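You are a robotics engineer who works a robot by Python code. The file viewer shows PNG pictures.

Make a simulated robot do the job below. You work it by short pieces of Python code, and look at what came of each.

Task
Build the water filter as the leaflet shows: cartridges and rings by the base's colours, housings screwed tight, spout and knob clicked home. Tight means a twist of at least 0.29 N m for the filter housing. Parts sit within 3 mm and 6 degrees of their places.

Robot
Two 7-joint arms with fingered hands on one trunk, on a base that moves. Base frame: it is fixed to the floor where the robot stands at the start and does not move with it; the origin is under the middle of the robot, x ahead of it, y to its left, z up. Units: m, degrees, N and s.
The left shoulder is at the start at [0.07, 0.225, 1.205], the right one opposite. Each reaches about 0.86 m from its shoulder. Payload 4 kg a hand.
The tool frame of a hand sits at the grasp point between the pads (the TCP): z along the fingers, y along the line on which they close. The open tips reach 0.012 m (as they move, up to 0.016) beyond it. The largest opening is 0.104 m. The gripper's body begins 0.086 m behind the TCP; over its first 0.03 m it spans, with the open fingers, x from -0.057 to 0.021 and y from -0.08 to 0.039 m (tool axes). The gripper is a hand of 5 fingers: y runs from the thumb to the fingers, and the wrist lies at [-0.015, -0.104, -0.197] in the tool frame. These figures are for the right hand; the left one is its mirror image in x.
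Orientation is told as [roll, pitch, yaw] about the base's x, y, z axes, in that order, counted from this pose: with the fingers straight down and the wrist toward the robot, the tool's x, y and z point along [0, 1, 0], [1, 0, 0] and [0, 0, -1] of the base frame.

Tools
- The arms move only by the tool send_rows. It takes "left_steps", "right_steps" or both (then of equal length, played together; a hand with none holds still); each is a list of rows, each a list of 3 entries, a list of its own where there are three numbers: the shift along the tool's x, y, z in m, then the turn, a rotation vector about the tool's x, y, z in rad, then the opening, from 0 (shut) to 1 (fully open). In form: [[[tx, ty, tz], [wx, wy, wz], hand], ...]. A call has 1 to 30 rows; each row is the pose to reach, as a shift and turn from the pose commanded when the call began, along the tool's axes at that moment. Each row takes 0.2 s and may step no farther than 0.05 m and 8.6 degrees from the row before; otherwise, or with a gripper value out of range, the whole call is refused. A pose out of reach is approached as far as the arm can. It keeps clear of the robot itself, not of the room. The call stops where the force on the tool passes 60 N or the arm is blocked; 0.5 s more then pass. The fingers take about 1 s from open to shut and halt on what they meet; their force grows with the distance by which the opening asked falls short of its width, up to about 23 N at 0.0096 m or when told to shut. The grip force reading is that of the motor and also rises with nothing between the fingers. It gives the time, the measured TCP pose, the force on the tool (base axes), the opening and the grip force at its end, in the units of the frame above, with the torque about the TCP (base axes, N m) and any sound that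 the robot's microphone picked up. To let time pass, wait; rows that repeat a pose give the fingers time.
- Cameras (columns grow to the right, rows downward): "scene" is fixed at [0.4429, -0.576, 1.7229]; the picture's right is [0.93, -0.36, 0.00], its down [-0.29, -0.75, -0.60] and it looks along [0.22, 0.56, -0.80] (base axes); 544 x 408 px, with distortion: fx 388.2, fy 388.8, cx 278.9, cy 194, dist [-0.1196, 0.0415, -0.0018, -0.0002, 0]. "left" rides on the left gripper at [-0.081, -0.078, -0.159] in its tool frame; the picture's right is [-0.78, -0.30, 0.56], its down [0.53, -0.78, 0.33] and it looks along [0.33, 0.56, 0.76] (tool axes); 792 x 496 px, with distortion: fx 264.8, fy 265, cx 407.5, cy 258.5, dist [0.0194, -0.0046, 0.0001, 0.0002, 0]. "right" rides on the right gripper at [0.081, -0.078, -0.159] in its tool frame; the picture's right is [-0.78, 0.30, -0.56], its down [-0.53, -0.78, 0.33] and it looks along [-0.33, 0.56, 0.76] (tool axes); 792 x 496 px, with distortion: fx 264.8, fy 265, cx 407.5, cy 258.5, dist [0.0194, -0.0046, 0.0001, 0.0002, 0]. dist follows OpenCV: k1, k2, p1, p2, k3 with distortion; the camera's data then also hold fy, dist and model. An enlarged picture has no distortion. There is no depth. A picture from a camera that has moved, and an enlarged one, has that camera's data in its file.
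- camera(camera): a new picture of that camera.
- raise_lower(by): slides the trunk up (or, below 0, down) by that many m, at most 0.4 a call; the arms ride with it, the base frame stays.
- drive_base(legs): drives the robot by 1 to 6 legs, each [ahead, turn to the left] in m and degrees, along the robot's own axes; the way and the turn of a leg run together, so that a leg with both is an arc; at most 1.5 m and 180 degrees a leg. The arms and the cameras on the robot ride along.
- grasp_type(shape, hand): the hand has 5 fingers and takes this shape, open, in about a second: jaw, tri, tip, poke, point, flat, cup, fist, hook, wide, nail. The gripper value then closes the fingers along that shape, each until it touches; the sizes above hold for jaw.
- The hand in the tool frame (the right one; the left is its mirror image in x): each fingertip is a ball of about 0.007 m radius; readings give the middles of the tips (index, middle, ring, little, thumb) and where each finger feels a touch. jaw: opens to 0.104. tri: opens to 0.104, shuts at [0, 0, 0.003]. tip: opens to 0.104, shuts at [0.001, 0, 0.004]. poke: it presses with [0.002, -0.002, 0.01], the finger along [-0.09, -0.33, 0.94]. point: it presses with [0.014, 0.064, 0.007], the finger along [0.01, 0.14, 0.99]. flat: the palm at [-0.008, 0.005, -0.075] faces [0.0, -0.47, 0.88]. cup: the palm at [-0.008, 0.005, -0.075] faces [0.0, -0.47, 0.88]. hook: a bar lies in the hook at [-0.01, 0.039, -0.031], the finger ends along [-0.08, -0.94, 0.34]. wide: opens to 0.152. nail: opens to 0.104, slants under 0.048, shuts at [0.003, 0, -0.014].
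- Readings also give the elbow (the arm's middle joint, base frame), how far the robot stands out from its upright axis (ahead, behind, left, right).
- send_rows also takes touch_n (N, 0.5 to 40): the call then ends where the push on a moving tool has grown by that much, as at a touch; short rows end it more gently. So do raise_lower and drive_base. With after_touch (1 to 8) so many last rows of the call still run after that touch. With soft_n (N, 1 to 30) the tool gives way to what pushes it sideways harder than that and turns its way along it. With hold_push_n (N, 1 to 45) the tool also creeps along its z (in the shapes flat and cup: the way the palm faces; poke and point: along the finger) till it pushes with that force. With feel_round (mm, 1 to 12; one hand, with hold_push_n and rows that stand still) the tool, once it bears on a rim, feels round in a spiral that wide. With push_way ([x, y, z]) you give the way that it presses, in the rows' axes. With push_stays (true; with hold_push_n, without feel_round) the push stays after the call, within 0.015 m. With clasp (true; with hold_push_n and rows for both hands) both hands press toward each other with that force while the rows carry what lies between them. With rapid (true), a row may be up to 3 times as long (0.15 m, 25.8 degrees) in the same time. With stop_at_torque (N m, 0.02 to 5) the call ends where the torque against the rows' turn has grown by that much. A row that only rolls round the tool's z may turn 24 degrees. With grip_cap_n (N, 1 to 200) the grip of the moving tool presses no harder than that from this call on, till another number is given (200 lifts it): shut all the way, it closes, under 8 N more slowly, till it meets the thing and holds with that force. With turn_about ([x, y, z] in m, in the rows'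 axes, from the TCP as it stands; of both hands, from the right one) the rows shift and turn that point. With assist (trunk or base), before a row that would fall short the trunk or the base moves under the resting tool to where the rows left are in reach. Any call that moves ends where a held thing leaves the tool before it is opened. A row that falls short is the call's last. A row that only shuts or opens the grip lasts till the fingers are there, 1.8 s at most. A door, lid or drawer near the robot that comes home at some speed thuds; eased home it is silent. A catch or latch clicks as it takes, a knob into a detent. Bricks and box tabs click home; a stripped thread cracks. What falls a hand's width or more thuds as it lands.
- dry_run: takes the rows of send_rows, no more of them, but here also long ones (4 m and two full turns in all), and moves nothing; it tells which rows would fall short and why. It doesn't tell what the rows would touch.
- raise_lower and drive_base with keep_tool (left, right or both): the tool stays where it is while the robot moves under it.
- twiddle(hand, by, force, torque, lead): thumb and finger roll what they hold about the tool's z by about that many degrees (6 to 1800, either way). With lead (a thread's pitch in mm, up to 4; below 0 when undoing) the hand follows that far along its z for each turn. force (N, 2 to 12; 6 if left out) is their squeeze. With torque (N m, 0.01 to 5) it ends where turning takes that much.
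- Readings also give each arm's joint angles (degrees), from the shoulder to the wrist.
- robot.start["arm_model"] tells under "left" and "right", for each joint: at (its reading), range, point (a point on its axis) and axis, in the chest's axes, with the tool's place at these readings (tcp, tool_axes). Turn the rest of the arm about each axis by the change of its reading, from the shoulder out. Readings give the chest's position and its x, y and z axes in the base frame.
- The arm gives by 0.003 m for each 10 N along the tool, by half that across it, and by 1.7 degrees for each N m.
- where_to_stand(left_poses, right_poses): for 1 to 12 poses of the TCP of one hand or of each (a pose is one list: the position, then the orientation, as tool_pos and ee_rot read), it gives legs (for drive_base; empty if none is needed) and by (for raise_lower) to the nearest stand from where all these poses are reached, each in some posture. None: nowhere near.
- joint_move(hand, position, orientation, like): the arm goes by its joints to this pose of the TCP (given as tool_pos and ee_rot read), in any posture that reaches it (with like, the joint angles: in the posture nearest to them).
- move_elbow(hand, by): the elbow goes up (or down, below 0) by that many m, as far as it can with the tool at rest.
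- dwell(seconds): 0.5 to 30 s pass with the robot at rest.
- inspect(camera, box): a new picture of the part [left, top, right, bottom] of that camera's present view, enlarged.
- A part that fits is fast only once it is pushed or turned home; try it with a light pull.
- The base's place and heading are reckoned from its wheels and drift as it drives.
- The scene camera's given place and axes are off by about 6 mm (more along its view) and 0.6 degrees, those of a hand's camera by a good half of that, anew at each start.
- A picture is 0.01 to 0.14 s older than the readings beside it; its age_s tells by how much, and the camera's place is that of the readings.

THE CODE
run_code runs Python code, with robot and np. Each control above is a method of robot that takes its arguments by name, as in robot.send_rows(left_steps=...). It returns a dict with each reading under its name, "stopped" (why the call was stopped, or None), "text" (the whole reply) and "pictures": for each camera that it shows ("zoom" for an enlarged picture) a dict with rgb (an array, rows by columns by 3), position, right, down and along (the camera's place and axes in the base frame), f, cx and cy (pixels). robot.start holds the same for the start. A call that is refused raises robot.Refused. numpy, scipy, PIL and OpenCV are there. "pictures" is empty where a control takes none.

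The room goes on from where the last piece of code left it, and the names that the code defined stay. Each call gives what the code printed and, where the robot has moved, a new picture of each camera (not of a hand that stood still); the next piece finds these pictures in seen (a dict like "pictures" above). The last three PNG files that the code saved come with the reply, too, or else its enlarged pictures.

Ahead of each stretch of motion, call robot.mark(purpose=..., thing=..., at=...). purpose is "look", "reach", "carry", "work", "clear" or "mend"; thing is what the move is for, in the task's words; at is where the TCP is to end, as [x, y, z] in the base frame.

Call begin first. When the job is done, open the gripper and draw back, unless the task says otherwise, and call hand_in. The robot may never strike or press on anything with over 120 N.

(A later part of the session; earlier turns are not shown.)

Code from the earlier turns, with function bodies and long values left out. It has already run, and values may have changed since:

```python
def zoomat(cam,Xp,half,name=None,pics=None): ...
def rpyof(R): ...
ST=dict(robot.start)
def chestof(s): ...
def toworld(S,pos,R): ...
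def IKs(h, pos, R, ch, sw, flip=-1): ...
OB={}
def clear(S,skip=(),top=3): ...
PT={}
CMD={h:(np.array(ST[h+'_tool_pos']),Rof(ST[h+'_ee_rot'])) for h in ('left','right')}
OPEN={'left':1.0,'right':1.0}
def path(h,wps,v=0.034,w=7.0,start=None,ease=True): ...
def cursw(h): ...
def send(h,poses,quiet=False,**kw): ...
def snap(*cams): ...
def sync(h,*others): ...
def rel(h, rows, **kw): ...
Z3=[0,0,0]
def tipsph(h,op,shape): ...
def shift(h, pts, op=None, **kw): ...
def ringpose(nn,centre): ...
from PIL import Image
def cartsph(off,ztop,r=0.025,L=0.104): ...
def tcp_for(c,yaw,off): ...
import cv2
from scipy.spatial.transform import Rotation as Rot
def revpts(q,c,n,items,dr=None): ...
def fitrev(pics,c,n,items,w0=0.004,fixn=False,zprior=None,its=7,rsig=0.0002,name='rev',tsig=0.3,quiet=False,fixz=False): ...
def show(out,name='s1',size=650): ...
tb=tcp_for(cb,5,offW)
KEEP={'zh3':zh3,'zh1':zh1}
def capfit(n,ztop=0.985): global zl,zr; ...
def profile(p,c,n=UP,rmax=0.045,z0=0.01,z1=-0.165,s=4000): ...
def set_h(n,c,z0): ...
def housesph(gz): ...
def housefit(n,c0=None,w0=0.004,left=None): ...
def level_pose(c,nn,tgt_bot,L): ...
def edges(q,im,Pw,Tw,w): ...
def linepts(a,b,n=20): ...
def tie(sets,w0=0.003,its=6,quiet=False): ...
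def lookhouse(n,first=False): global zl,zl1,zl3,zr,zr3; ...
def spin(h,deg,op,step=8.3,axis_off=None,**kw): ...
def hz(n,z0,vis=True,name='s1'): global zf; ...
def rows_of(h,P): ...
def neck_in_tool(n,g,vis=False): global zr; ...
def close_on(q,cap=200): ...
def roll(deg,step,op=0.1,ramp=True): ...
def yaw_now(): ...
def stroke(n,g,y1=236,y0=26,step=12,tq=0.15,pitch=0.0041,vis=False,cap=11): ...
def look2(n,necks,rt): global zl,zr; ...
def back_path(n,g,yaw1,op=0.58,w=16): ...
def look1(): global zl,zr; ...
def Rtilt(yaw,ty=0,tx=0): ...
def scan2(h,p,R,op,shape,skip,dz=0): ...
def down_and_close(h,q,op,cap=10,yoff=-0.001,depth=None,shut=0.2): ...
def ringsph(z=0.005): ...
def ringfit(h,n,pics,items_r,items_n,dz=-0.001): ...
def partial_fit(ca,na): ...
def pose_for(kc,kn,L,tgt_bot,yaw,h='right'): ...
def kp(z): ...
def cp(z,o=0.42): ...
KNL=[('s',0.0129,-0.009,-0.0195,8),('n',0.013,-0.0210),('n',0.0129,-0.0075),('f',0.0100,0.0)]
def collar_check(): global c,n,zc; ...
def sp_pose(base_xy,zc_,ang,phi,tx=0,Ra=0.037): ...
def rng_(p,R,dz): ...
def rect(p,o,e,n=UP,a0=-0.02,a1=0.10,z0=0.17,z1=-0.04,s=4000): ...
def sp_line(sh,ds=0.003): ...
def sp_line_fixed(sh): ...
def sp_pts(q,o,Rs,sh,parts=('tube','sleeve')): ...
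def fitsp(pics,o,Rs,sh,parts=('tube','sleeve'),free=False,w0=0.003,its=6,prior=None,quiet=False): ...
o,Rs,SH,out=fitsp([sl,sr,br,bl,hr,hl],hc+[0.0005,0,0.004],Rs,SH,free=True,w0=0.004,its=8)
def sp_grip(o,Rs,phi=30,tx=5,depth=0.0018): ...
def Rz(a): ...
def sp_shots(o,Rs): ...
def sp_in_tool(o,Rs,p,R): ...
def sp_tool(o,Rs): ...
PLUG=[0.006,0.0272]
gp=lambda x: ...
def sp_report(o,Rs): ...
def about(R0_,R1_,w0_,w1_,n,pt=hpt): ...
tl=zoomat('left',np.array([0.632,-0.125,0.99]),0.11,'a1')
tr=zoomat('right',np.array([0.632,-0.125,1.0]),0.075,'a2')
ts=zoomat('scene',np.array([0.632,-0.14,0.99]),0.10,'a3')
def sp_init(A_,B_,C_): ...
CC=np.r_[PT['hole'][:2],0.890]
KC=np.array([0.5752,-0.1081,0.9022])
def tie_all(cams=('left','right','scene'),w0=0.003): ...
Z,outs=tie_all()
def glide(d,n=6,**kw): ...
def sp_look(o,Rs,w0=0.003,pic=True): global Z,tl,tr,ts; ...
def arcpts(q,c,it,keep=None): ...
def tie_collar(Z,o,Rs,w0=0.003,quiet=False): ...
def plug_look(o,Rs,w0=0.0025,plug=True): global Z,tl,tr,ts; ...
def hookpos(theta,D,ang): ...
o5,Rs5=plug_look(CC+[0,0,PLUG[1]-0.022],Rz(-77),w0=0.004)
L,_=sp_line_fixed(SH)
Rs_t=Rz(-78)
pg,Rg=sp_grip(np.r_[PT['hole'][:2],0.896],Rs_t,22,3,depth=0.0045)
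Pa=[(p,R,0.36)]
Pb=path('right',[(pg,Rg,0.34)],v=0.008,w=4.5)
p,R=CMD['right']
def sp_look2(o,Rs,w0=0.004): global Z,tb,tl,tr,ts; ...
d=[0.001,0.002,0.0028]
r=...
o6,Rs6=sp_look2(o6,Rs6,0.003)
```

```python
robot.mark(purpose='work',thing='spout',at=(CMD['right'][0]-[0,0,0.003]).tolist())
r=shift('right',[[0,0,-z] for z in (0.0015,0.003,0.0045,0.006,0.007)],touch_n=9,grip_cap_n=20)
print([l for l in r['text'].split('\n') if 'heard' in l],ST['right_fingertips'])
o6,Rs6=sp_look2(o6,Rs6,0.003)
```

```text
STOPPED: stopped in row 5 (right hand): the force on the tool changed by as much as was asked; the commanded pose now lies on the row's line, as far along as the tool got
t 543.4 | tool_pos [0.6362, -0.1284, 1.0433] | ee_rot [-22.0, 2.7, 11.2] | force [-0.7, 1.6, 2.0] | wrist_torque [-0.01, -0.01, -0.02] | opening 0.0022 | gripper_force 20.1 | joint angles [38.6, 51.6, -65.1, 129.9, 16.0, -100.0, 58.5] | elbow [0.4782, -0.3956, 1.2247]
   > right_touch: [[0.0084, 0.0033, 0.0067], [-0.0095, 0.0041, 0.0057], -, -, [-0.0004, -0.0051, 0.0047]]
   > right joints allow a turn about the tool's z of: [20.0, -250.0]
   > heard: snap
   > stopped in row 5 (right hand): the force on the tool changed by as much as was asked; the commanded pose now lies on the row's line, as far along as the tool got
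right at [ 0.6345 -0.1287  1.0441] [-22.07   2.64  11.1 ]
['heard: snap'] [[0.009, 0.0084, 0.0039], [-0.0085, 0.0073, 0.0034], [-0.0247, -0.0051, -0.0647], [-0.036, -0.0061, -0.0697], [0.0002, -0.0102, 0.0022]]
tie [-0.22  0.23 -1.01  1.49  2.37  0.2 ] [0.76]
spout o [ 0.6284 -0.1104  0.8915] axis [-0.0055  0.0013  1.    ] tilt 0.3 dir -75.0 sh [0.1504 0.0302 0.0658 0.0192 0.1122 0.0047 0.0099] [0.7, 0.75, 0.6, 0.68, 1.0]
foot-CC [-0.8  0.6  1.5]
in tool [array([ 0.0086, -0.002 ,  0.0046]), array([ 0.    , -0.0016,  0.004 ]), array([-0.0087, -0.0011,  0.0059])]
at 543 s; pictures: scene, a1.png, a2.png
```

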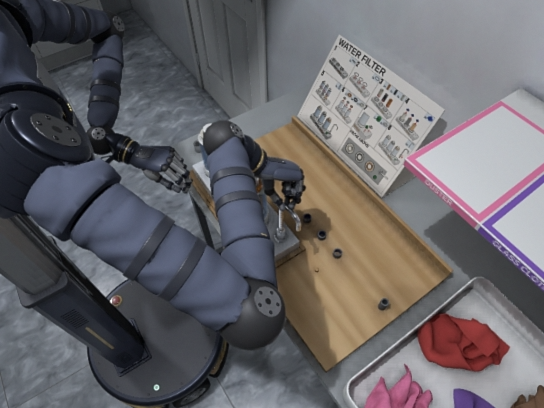

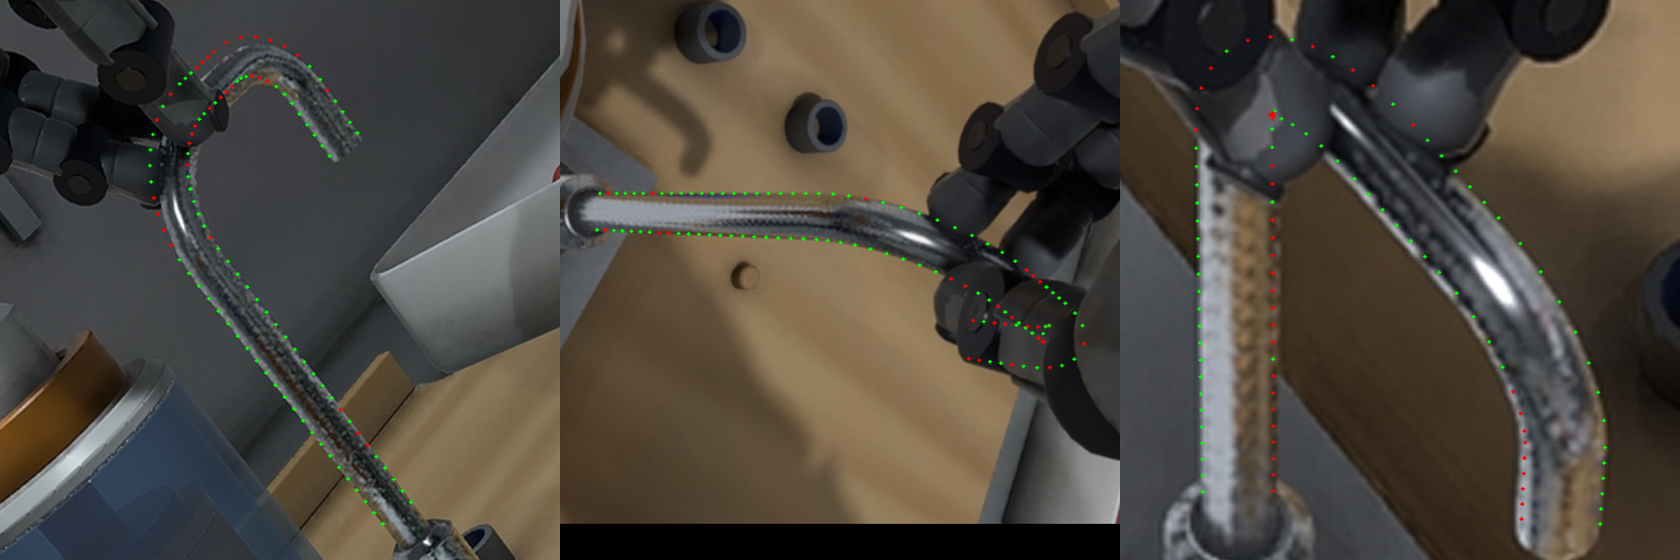

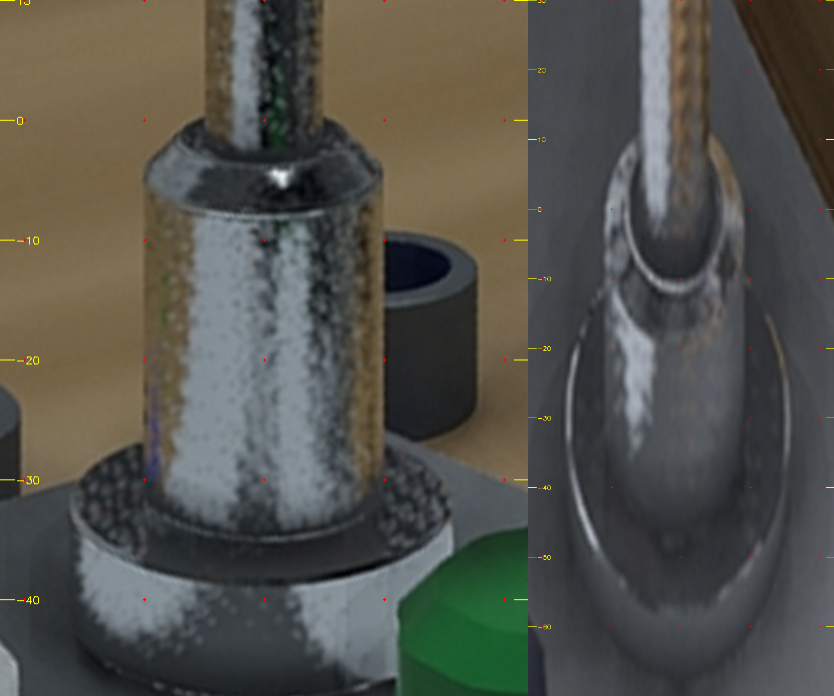

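```python
r=shift('right',[[0,0,z] for z in (0.001,0.002,0.003,0.0035)],touch_n=5)
print([l for l in r['text'].split('\n') if 'heard' in l],ST['right_fingertips'])
o7,Rs7=sp_look2(o6-[0,0,0.0015],Rs6,0.002)
Image.fromarray(KEEP['above']['rgb']).save('a3.png')
```

```text
STOPPED: stopped in row 4 (right hand): the force on the tool changed by as much as was asked; the commanded pose now lies on the row's line, as far along as the tool got
t 544.9 | tool_pos [0.6347, -0.1269, 1.0485] | ee_rot [-22.0, 2.7, 11.2] | force [1.3, 1.3, 4.9] | wrist_torque [0.01, 0.01, 0.02] | opening 0.002 | gripper_force 5.1 | joint angles [39.0, 51.4, -64.8, 130.4, 16.4, -100.8, 58.3] | elbow [0.4752, -0.3944, 1.224]
   > right_touch: [[0.0057, 0.003, 0.0061], [-0.0048, 0.005, 0.0112], -, -, [0.0012, -0.0006, 0.0066]]
   > right joints allow a turn about the tool's z of: [20.0, -250.0]
   > stopped in row 4 (right hand): the force on the tool changed by as much as was asked; the commanded pose now lies on the row's line, as far along as the tool got
right at [ 0.6343 -0.1255  1.0487] [-22.09   2.72  11.15]
[] [[0.0074, 0.0047, 0.0033], [-0.0088, 0.0087, 0.0043], [-0.0247, -0.0067, -0.0615], [-0.0359, -0.0066, -0.0674], [0.0009, -0.0045, 0.0019]]
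tie [-0.18  0.23 -1.    1.49  2.33  0.25] [0.75]
spout o [ 0.6282 -0.1104  0.8907] axis [-0.0014  0.0016  1.    ] tilt 0.1 dir -75.2 sh [0.1504 0.0302 0.0658 0.0192 0.1122 0.0047 0.0099] [0.69, 0.35, 0.63, 0.86, 0.9]
foot-CC [-0.9  0.6  0.7]
in tool [array([ 0.0087, -0.0018,  0.0111]), array([-0.0002, -0.0015,  0.0102]), array([-0.0086, -0.001 ,  0.0118])]
at 545 s; pictures: scene, right, a1.png, a2.png, a3.png
```

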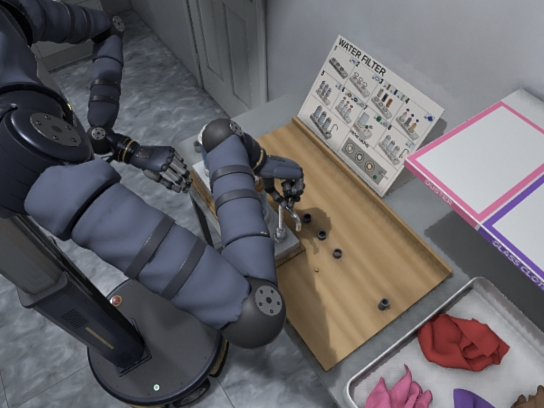

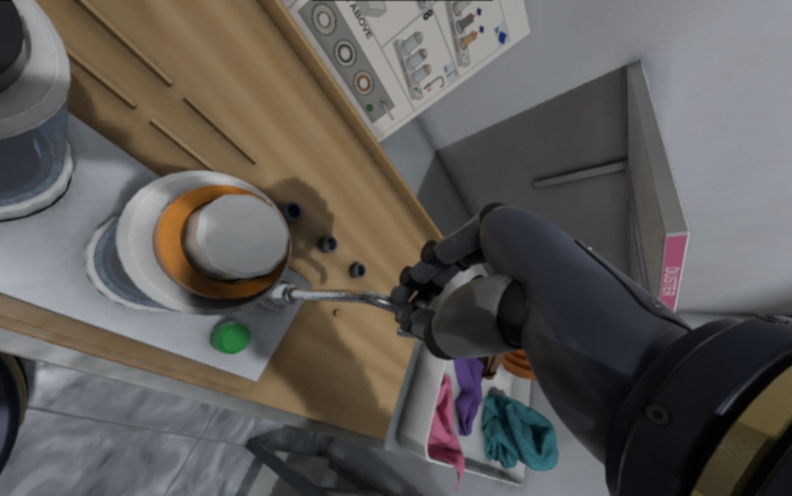

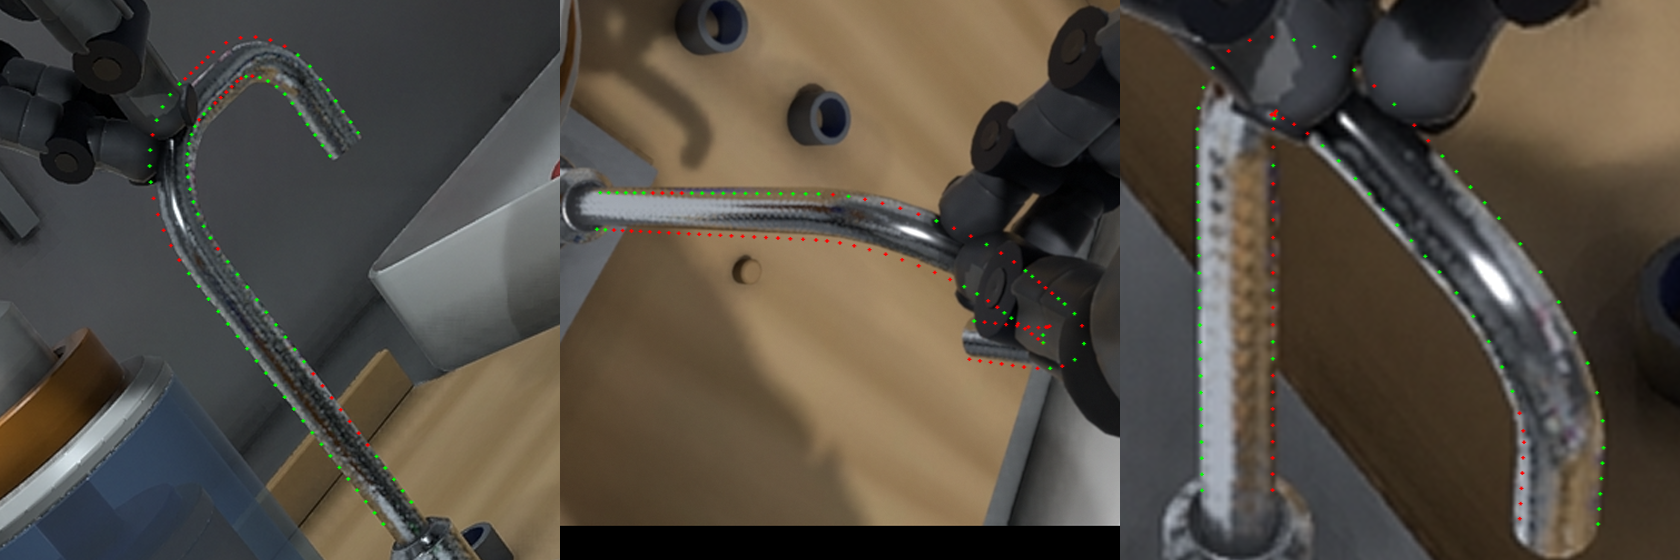

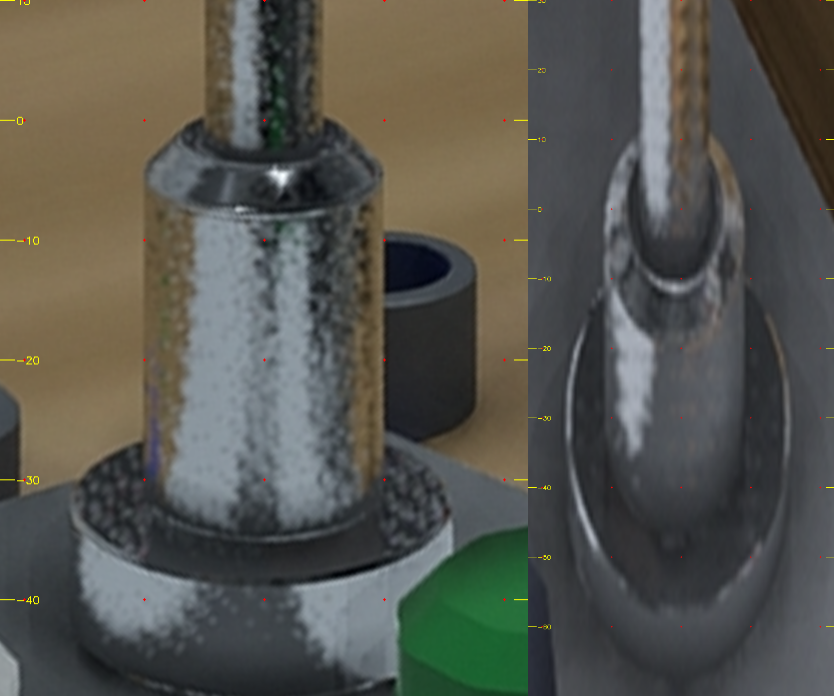

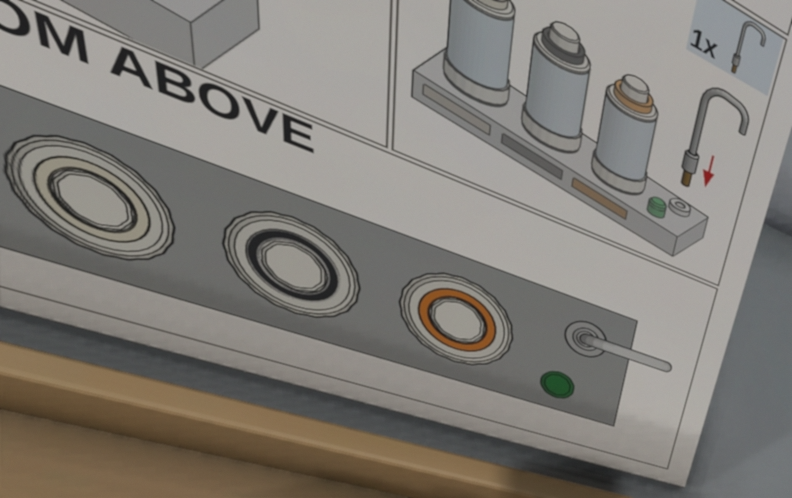

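```python
r=rel('right',[[Z3,Z3,0.2]])
p,R=CMD['right']; t3=sp_in_tool(o7,Rs7,p,R); print(t3)
d=[0.0,float(t3[1][1]+0.002),float(t3[1][2]-0.001)]
r=rel('right',[[(np.array(d)*0.6).tolist(),Z3,0.2],[d,Z3,0.2],[d,Z3,0.0]],grip_cap_n=8)
if ST['right_gripper_force']<5: r=rel('right',[[Z3,Z3,0.0]])
print(ST['right_fingertips'])
o7,Rs7=sp_look2(o7,Rs7,0.002)
```

```text
t 546.8 | tool_pos [0.6351, -0.1266, 1.049] | ee_rot [-22.0, 2.8, 11.2] | force [0.1, -0.4, 0.9] | wrist_torque [0.0, 0.02, 0.01] | opening 0.0219 | gripper_force 0.0 | joint angles [39.1, 51.2, -64.7, 130.3, 16.6, -101.1, 58.2] | elbow [0.4823, -0.3919, 1.2202]
   > left_mean force: [0.1, -0.14, -0.09]
   > right_mean force: [-0.09, 0.57, 0.25]
   > right joints allow a turn about the tool's z of: [20.0, -250.0]
right at [ 0.6342 -0.1267  1.0495] [-22.12   2.8   11.1 ]
[array([ 0.0087, -0.0013,  0.0111]), array([ 0.0001, -0.001 ,  0.0106]), array([-0.0087, -0.0005,  0.0126])]
t 549.6 | tool_pos [0.6368, -0.1328, 1.0362] | ee_rot [-22.0, 2.9, 11.3] | force [1.0, 0.1, -2.2] | wrist_torque [-0.01, -0.02, 0.03] | opening 0.0042 | gripper_force 8.0 | joint angles [37.7, 52.2, -65.2, 129.3, 15.3, -98.6, 58.5] | elbow [0.4722, -0.3974, 1.2241]
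   > right_touch: [[0.0083, 0.0019, 0.0009], [-0.0103, 0.0021, 0.0029], -, -, [0.0011, -0.0055, -0.0004]]
   > right joints allow a turn about the tool's z of: [20.0, -250.0]
right at [ 0.6353 -0.1317  1.0354] [-22.09   2.82  11.12]
[[0.0074, 0.0072, 0.0043], [-0.0092, 0.0079, 0.0042], [-0.0251, -0.0063, -0.0645], [-0.0361, -0.0073, -0.0688], [0.0001, -0.0105, 0.0024]]
tie [-0.04  0.   -0.49  0.67  1.19 -0.04] [0.76]
spout o [ 0.6285 -0.11    0.8903] axis [-0.0044 -0.0012  1.    ] tilt 0.3 dir -75.1 sh [0.1504 0.0302 0.0658 0.0192 0.1122 0.0047 0.0099] [0.69, 0.72, 0.64, 0.76, 1.0]
foot-CC [-0.7  1.   0.3]
in tool [array([ 0.0087, -0.0024, -0.0035]), array([ 0.0001, -0.002 , -0.0041]), array([-0.0087, -0.0015, -0.0022])]
at 550 s; pictures: scene, right, a1.png, a2.png
```

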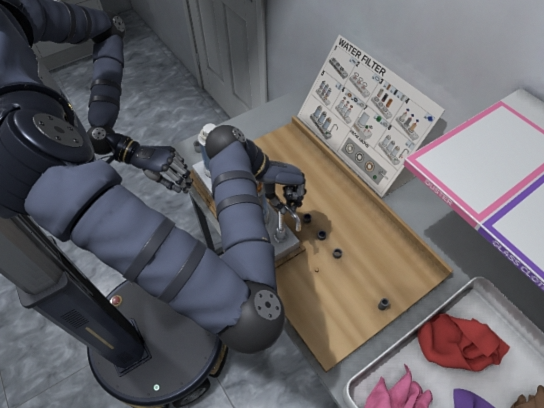

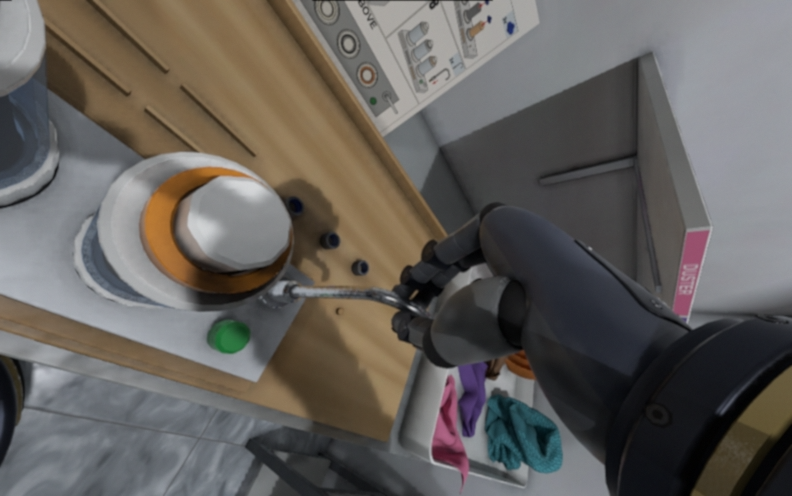

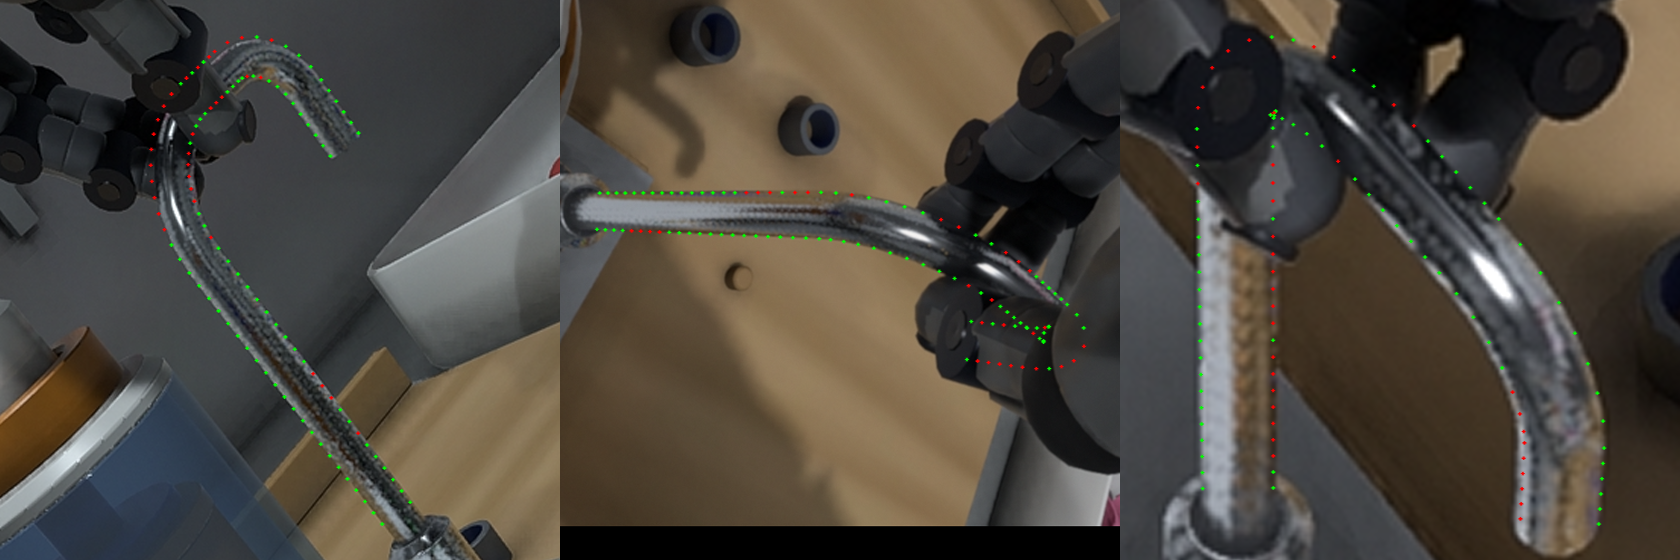

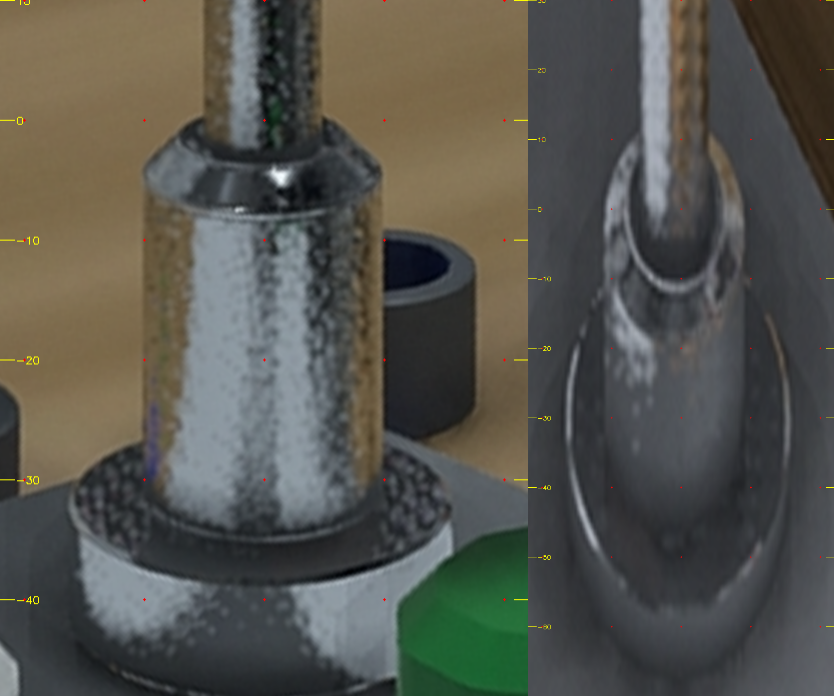

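```python
r=shift('right',[[0,0,z] for z in (0.0007,0.0014,0.002,0.002,0.002)],touch_n=2.5)
print([l for l in r['text'].split('\n') if 'heard' in l],ST['right_fingertips'])
o7,Rs7=sp_look2(o7,Rs7,0.002)
# spout direction on the leaflet: rectify the top view by the drawn base's corners
pA=KEEP['above']; Image.fromarray(pA['rgb'][280:440,520:700]).resize((900,800),Image.BICUBIC).save('a3.png')
```

```text
t 551.7 | tool_pos [0.6352, -0.133, 1.0393] | ee_rot [-22.0, 2.9, 11.0] | force [0.2, 0.1, -0.7] | wrist_torque [-0.01, 0.02, 0.01] | opening 0.004 | gripper_force 7.6 | joint angles [37.8, 52.2, -65.0, 129.6, 15.5, -99.0, 58.5] | elbow [0.4736, -0.3975, 1.2213]
   > left_mean force: [-0.16, -0.24, 0.05]
   > right_mean force: [-0.4, 0.02, -0.72]
   > right_touch: [-, [-0.0079, 0.0012, -0.0004], -, -, -]
   > right joints allow a turn about the tool's z of: [20.0, -250.0]
   > heard: pop
right at [ 0.6347 -0.1325  1.0382] [-22.08   2.85  11.09]
['heard: pop'] [[0.0077, 0.0042, 0.0029], [-0.0091, 0.0044, 0.002], [-0.0245, -0.004, -0.0658], [-0.0367, -0.0056, -0.0711], [0.0011, -0.0056, 0.0012]]
tie [-0.14 -0.04 -0.47  0.57  1.24 -0.25] [0.75]
spout o [ 0.6285 -0.1098  0.8925] axis [-0.0056 -0.0071  1.    ] tilt 0.5 dir -75.0 sh [0.1504 0.0302 0.0658 0.0192 0.1122 0.0047 0.0099] [0.34, 0.49, 0.55, 0.76, 0.64]
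foot-CC [-0.7  1.2  2.5]
in tool [array([ 0.0087, -0.0018, -0.003 ]), array([ 0.0001, -0.0015, -0.0034]), array([-0.0086, -0.001 , -0.0014])]
at 552 s; pictures: scene, a1.png, a2.png, a3.png
```

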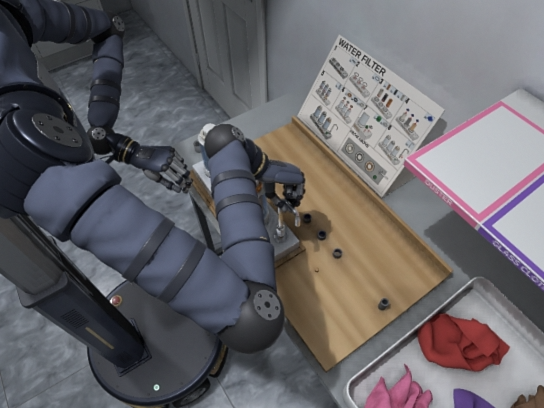

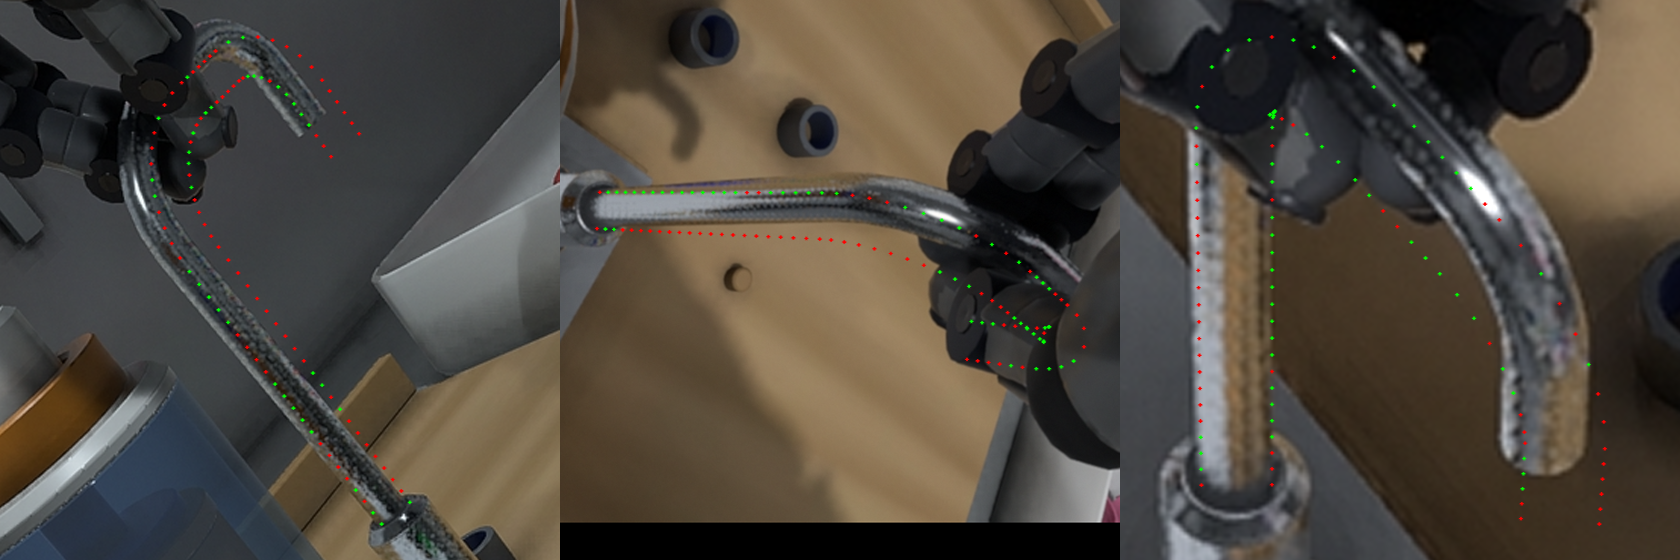

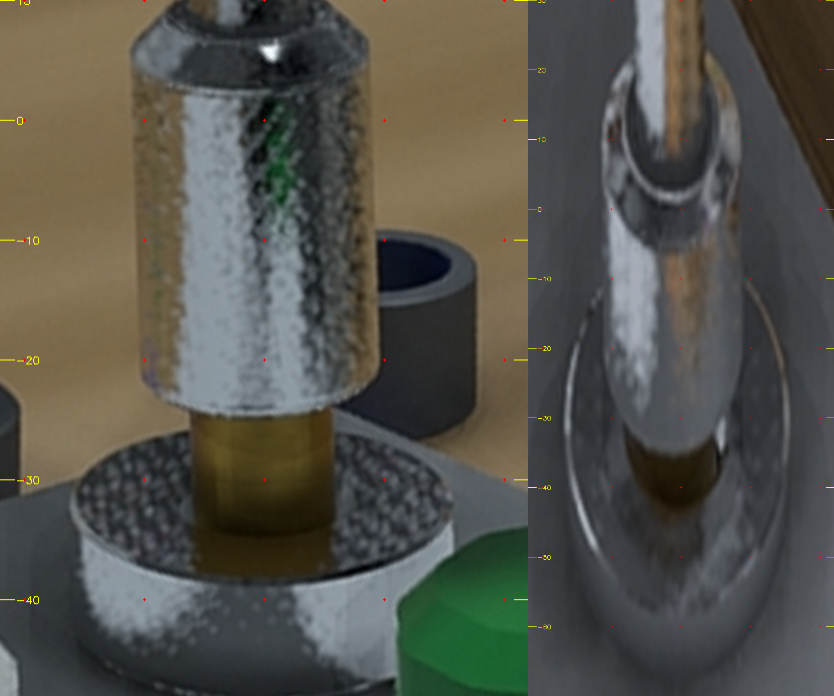

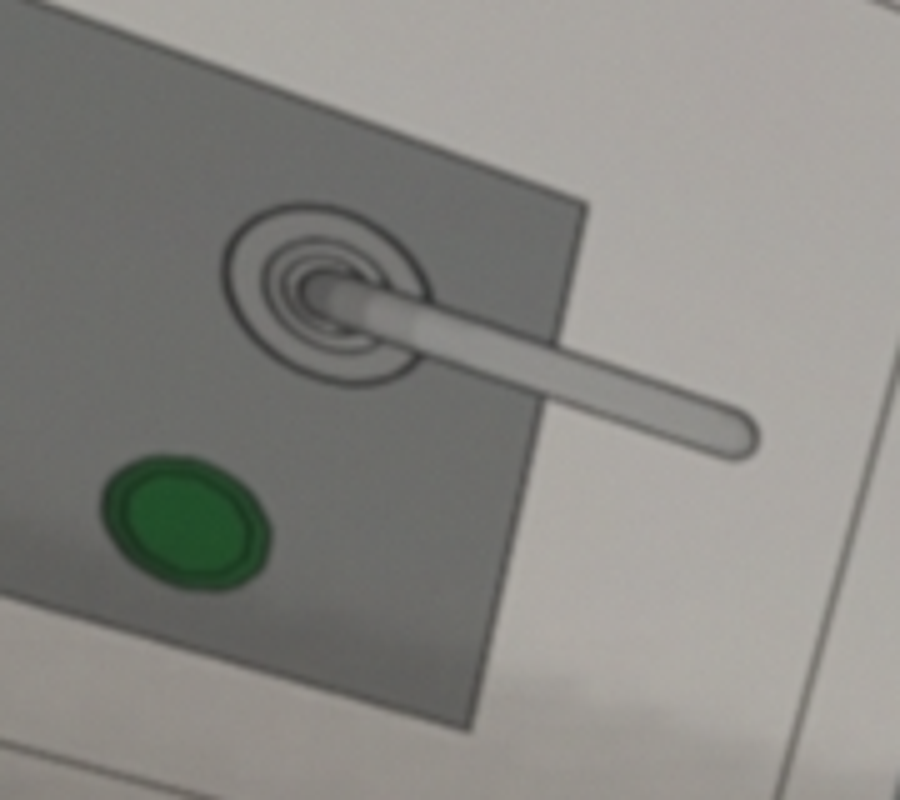

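```python
Rg_=Rz(-75)@Rot.from_euler('y',-2.5,degrees=True).as_matrix()
o8,Rs8=sp_look2(CC+[-0.0008,0.001,0.0105],Rg_,0.004)
o8,Rs8=sp_look2(o8,Rs8,0.002)
sp_report(o8,Rs8)
```

```text
tie [-0.14 -0.06 -0.46  0.56  1.25 -0.28] [0.79]
spout o [ 0.6283 -0.1101  0.8995] axis [-0.0006  0.0368  0.9993] tilt 2.1 dir -75.5 sh [0.1504 0.0302 0.0658 0.0192 0.1122 0.0047 0.0099] [0.76, 0.79, 0.58, 1.0, 0.84]
foot-CC [-0.9  0.9  9.5]
in tool [array([ 0.0088, -0.0005, -0.0126]), array([-0.0002, -0.0002, -0.0127]), array([-0.0087,  0.0003, -0.0103])]
tie [-0.15 -0.05 -0.46  0.56  1.25 -0.28] [0.8]
spout o [ 0.6283 -0.1101  0.8995] axis [-0.0005  0.0367  0.9993] tilt 2.1 dir -75.5 sh [0.1504 0.0302 0.0658 0.0192 0.1122 0.0047 0.0099] [0.76, 0.77, 0.56, 1.0, 0.84]
foot-CC [-0.9  0.9  9.5]
in tool [array([ 0.0088, -0.0005, -0.0126]), array([ 0.0002, -0.0002, -0.0127]), array([-0.0087,  0.0003, -0.0103])]
tip [ 0.6283 -0.1111  0.8723] axis uv [0.008 0.036] plane normal [ 0.968  0.25  -0.009]
tube in tool [([0.0, 0.12], [0.0325, -0.0003, 0.0069]), ([0.002, 0.131], [0.027, -0.0006, -0.0025]), ([0.008, 0.14], [0.0185, -0.0007, -0.0094]), ([0.016, 0.147], [0.0082, -0.0005, -0.0127]), ([0.027, 0.15], [-0.0027, -0.0001, -0.0123]), ([0.036, 0.15], [-0.0113, 0.0005, -0.0094]), ([0.044, 0.15], [-0.019, 0.0009, -0.0066]), ([0.054, 0.149], [-0.028, 0.0016, -0.0018]), ([0.063, 0.142], [-0.0337, 0.0024, 0.0078]), ([0.066, 0.131], [-0.0331, 0.003, 0.0189]), ([0.066, 0.121], [-0.0296, 0.0035, 0.0285])]
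at 552 s; pictures: a1.png, a2.png
```

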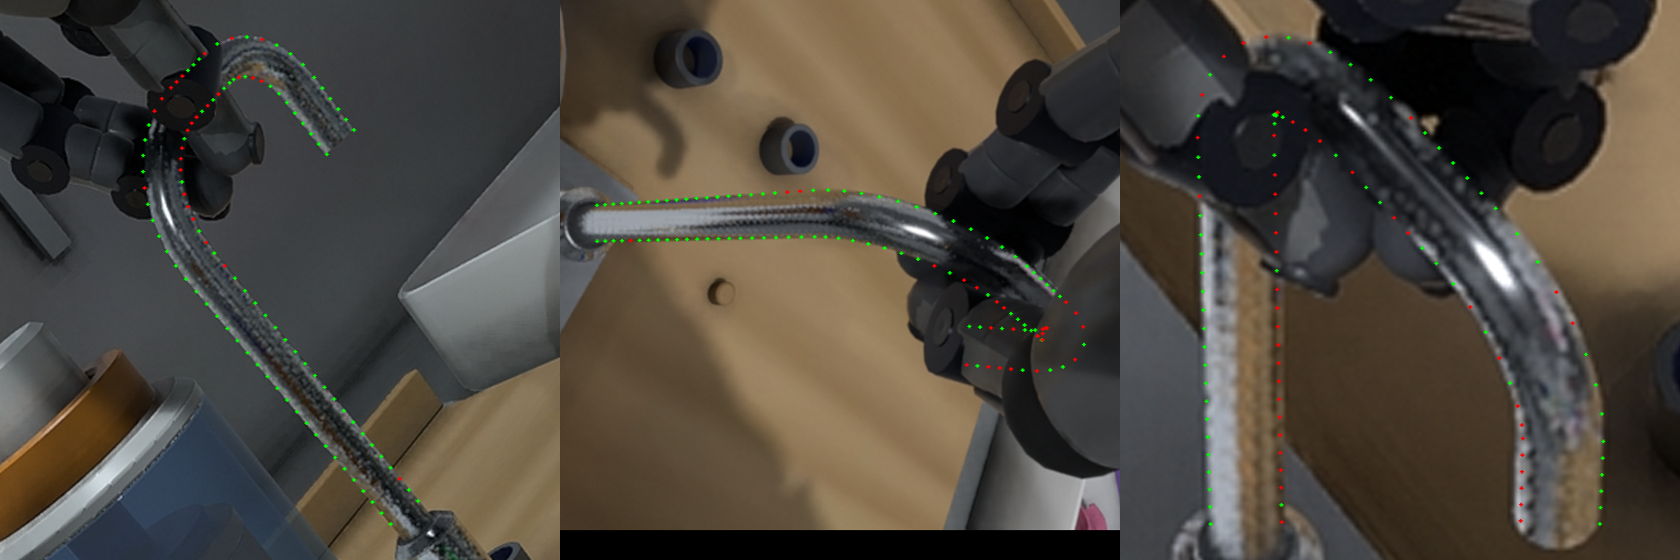

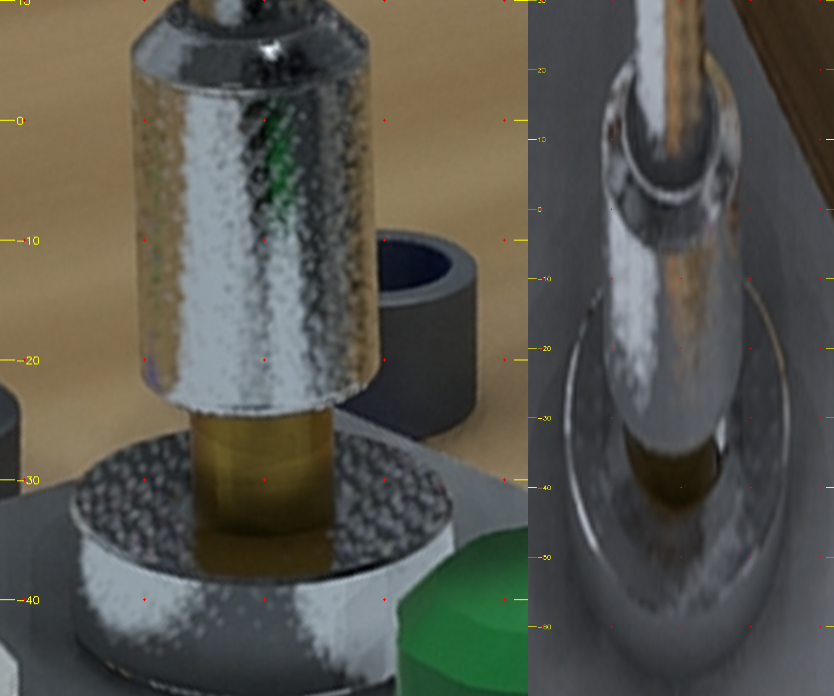

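```python
w0_=o8+Rs8@np.array([0.033,0,SH[0]]); e_lat=w0_-hookpos(2.1,17.7,-76); print(e_lat)
p,R=CMD['right']; hl_=R.T@(w0_-p)
up_keys=[(2.6,16),(3.8,13.5),(5.3,11),(7,9),(8.2,7.3),(8.6,6.5)]
P=[(hookpos(th_,D_,-76)+e_lat-R@hl_,R,0.0) for th_,D_ in up_keys]; print((P[-1][0]-p).round(4))
print(robot.dry_run(right_steps=rows_of('right',P))['text'][:60])
robot.mark(purpose='mend',thing='spout',at=P[-1][0].tolist())
r=send('right',P); sync('right'); print(r.get('right_touch'))
Rg_=Rz(-76)@Rot.from_euler('y',-8.6,degrees=True).as_matrix()
o9,Rs9=sp_look2(CC+Rg_[:,2]*(PLUG[1]-0.0065),Rg_,0.005)
print('tip-CC',((o9-Rs9[:,2]*PLUG[1]-CC)*1000).round(1)); zoomat('scene',CC,0.03,'a3')
```

```text
[ 0.0007  0.0008 -0.0001]
[-0.0049  0.0195  0.013 ]
every row is in reach
right fingertips at the last pose, as 
t 553.4 | tool_pos [0.6312, -0.1134, 1.0514] | ee_rot [-22.0, 2.9, 11.0] | force [0.5, -0.6, -0.5] | wrist_torque [0.0, 0.0, 0.01] | opening 0.0031 | gripper_force 8.1 | joint angles [39.5, 48.2, -64.9, 130.2, 15.8, -103.8, 58.2] | elbow [0.4829, -0.3764, 1.2104]
   > right joints allow a turn about the tool's z of: [20.0, -250.0]
   cmd [ 0.6299 -0.113   1.0512] [-22.08   2.85  11.09]
right at [ 0.6311 -0.1121  1.0516] [-22.09   2.73  11.12]
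None
tie [-0.12 -0.05 -0.47  0.57  1.21 -0.23] [0.7]
spout o [ 0.6274 -0.1072  0.91  ] axis [-0.0346  0.1631  0.986 ] tilt 9.6 dir -71.8 sh [0.1504 0.0302 0.0658 0.0192 0.1122 0.0047 0.0099] [0.71, 0.58, 0.74, 1.0, 0.94]
foot-CC [-1.8  3.9 20. ]
in tool [array([ 0.0088, -0.0013, -0.0113]), array([-0.0001, -0.0004, -0.0118]), array([-0.0086,  0.0006, -0.0101])]
tip-CC [-0.9 -0.5 -6.9]
at 553 s; pictures: scene, right, a1.png, a2.png, a3.png
```

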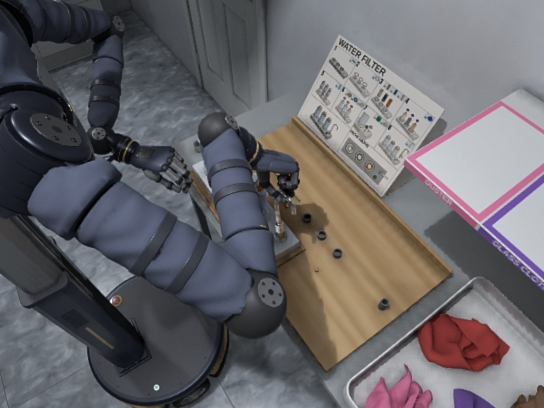

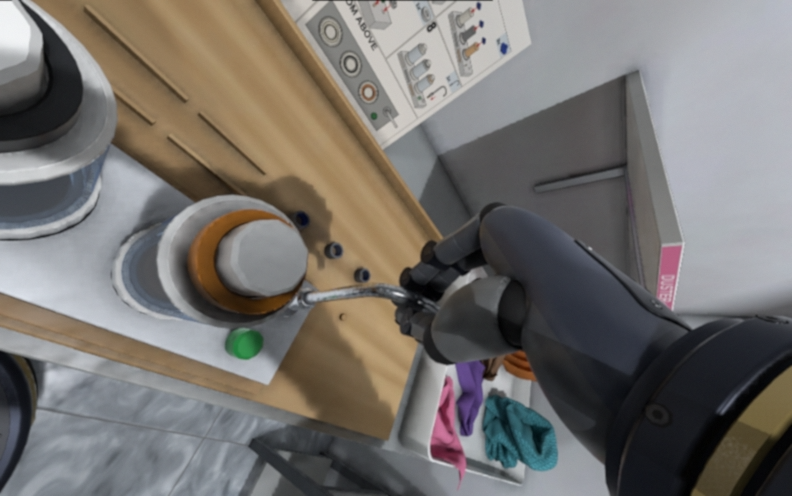

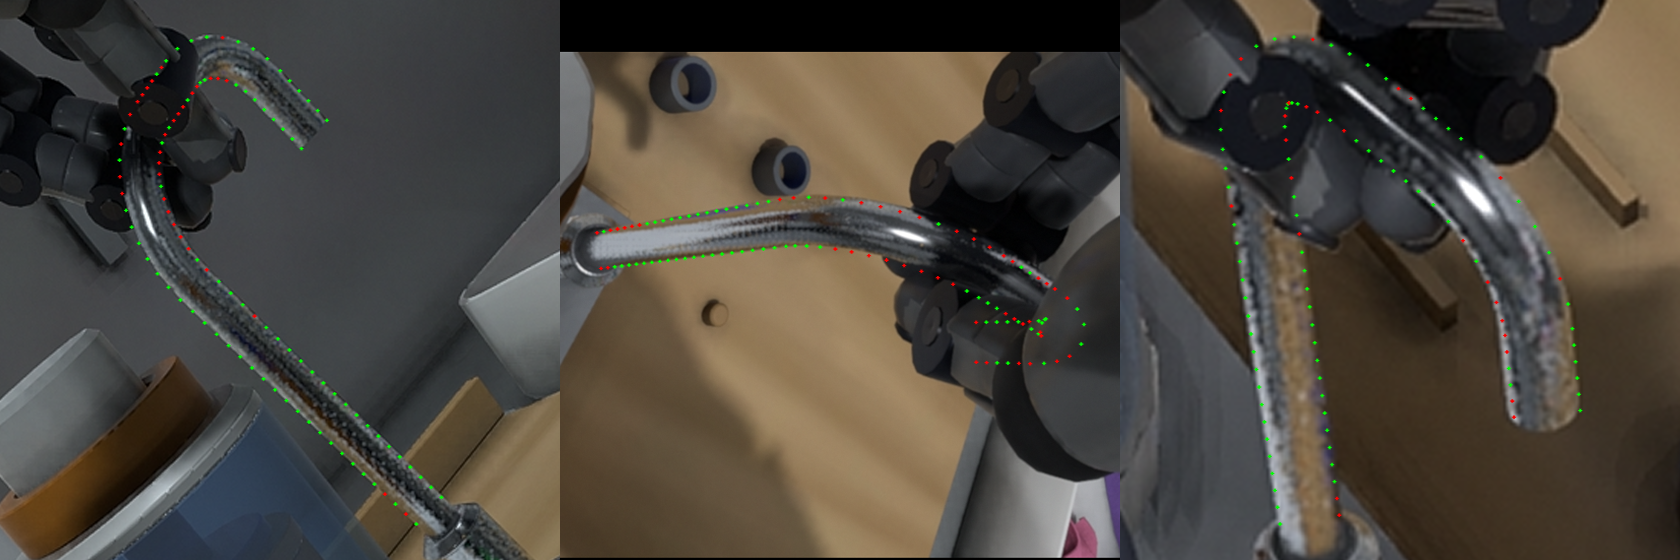

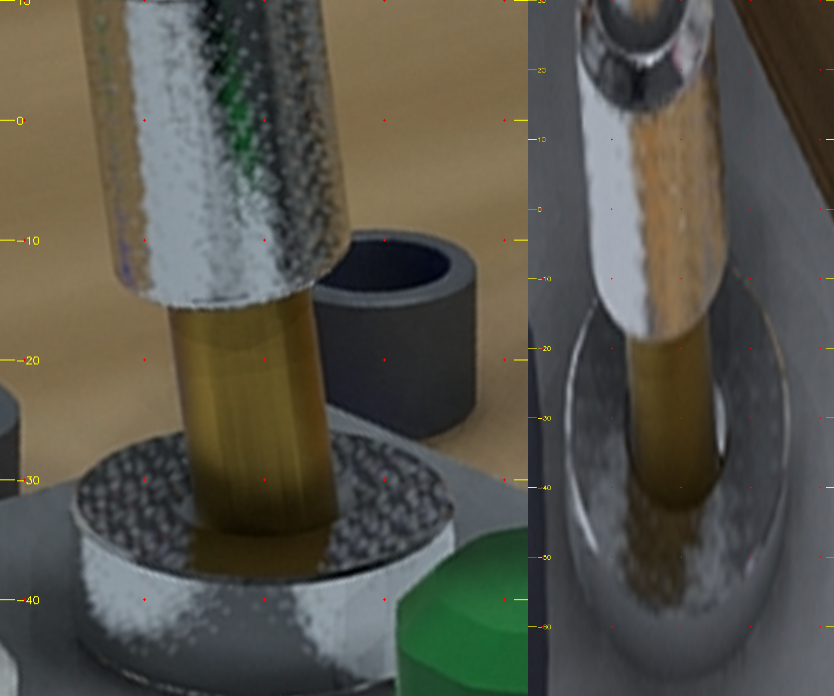

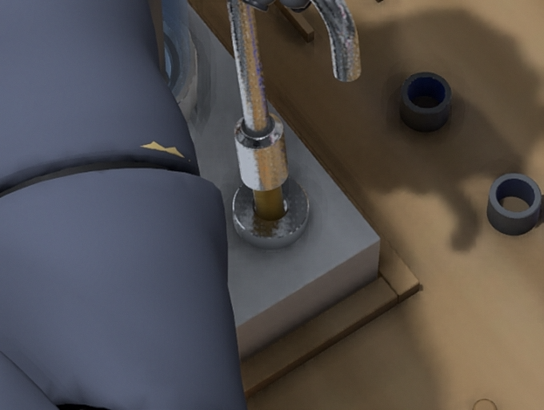

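```python
w0_=o9+Rs9@np.array([0.033,0,SH[0]]); e_lat=w0_-hookpos(9.6,6.9,-77); print(e_lat)
p,R=CMD['right']; hl_=R.T@(w0_-p)
keys=[(9.3,8.5,1,0),(8.6,10.5,0.9,0.1),(7.3,12.2,0.7,0.3),(5.8,13.8,0.5,0.5),(4.2,15.3,0.3,0.7),(2.6,17,0.1,0.9),(1.2,19.5,0,1),(0.3,22,0,1),(0,24.5,0,1),(0,26,0,1)]
P=[]
for th_,D_,k_,y_ in keys:
    Rk=Rz(-3.5*y_)@R; P.append((hookpos(th_,D_,-77)+e_lat*k_+[-0.0006,0.0004,0]*np.array(1-k_)-Rk@hl_,Rk,0.0))
print((P[-1][0]-p).round(4))
robot.mark(purpose='mend',thing='spout',at=P[-1][0].tolist())
r=send('right',P); sync('right'); print(r.get('right_touch'))
o9,Rs9=sp_look2(CC+[-0.0006,0.0004,0.002],Rz(-77),0.005)
```

```text
[0.0022 0.0015 0.    ]
[ 0.0038 -0.0292 -0.0221]
t 555.9 | tool_pos [0.6347, -0.1425, 1.0304] | ee_rot [-22.1, 2.8, 7.7] | force [0.4, -0.2, 0.2] | wrist_torque [0.01, -0.02, -0.04] | opening 0.0003 | gripper_force 6.3 | joint angles [35.9, 52.5, -64.1, 128.7, 14.6, -99.6, 60.6] | elbow [0.4661, -0.3983, 1.2179]
   > right_touch: [[0.0085, 0.004, -0.012], -, -, -, -]
   > right joints allow a turn about the tool's z of: [20.0, -250.0]
   cmd [ 0.6349 -0.1413  1.0295] [-22.09   2.73   7.62]
right at [ 0.6337 -0.1429  1.03  ] [-22.25   3.     7.75]
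[[0.0085, 0.004, -0.012], None, None, None, None]
tie [-0.1  -0.07 -0.45  0.55  1.17 -0.26] [0.77]
spout o [ 0.6283 -0.1113  0.8923] axis [-0.0199 -0.0098  0.9998] tilt 1.3 dir -73.9 sh [0.1504 0.0302 0.0658 0.0192 0.1122 0.0047 0.0099] [0.78, 0.64, 0.62, 0.98, 0.88]
foot-CC [-0.9 -0.3  2.3]
in tool [array([ 0.0089, -0.0022, -0.0142]), array([-0.    , -0.0011, -0.0133]), array([-0.0087,  0.0002, -0.0101])]
at 556 s; pictures: scene, right, a1.png, a2.png
```

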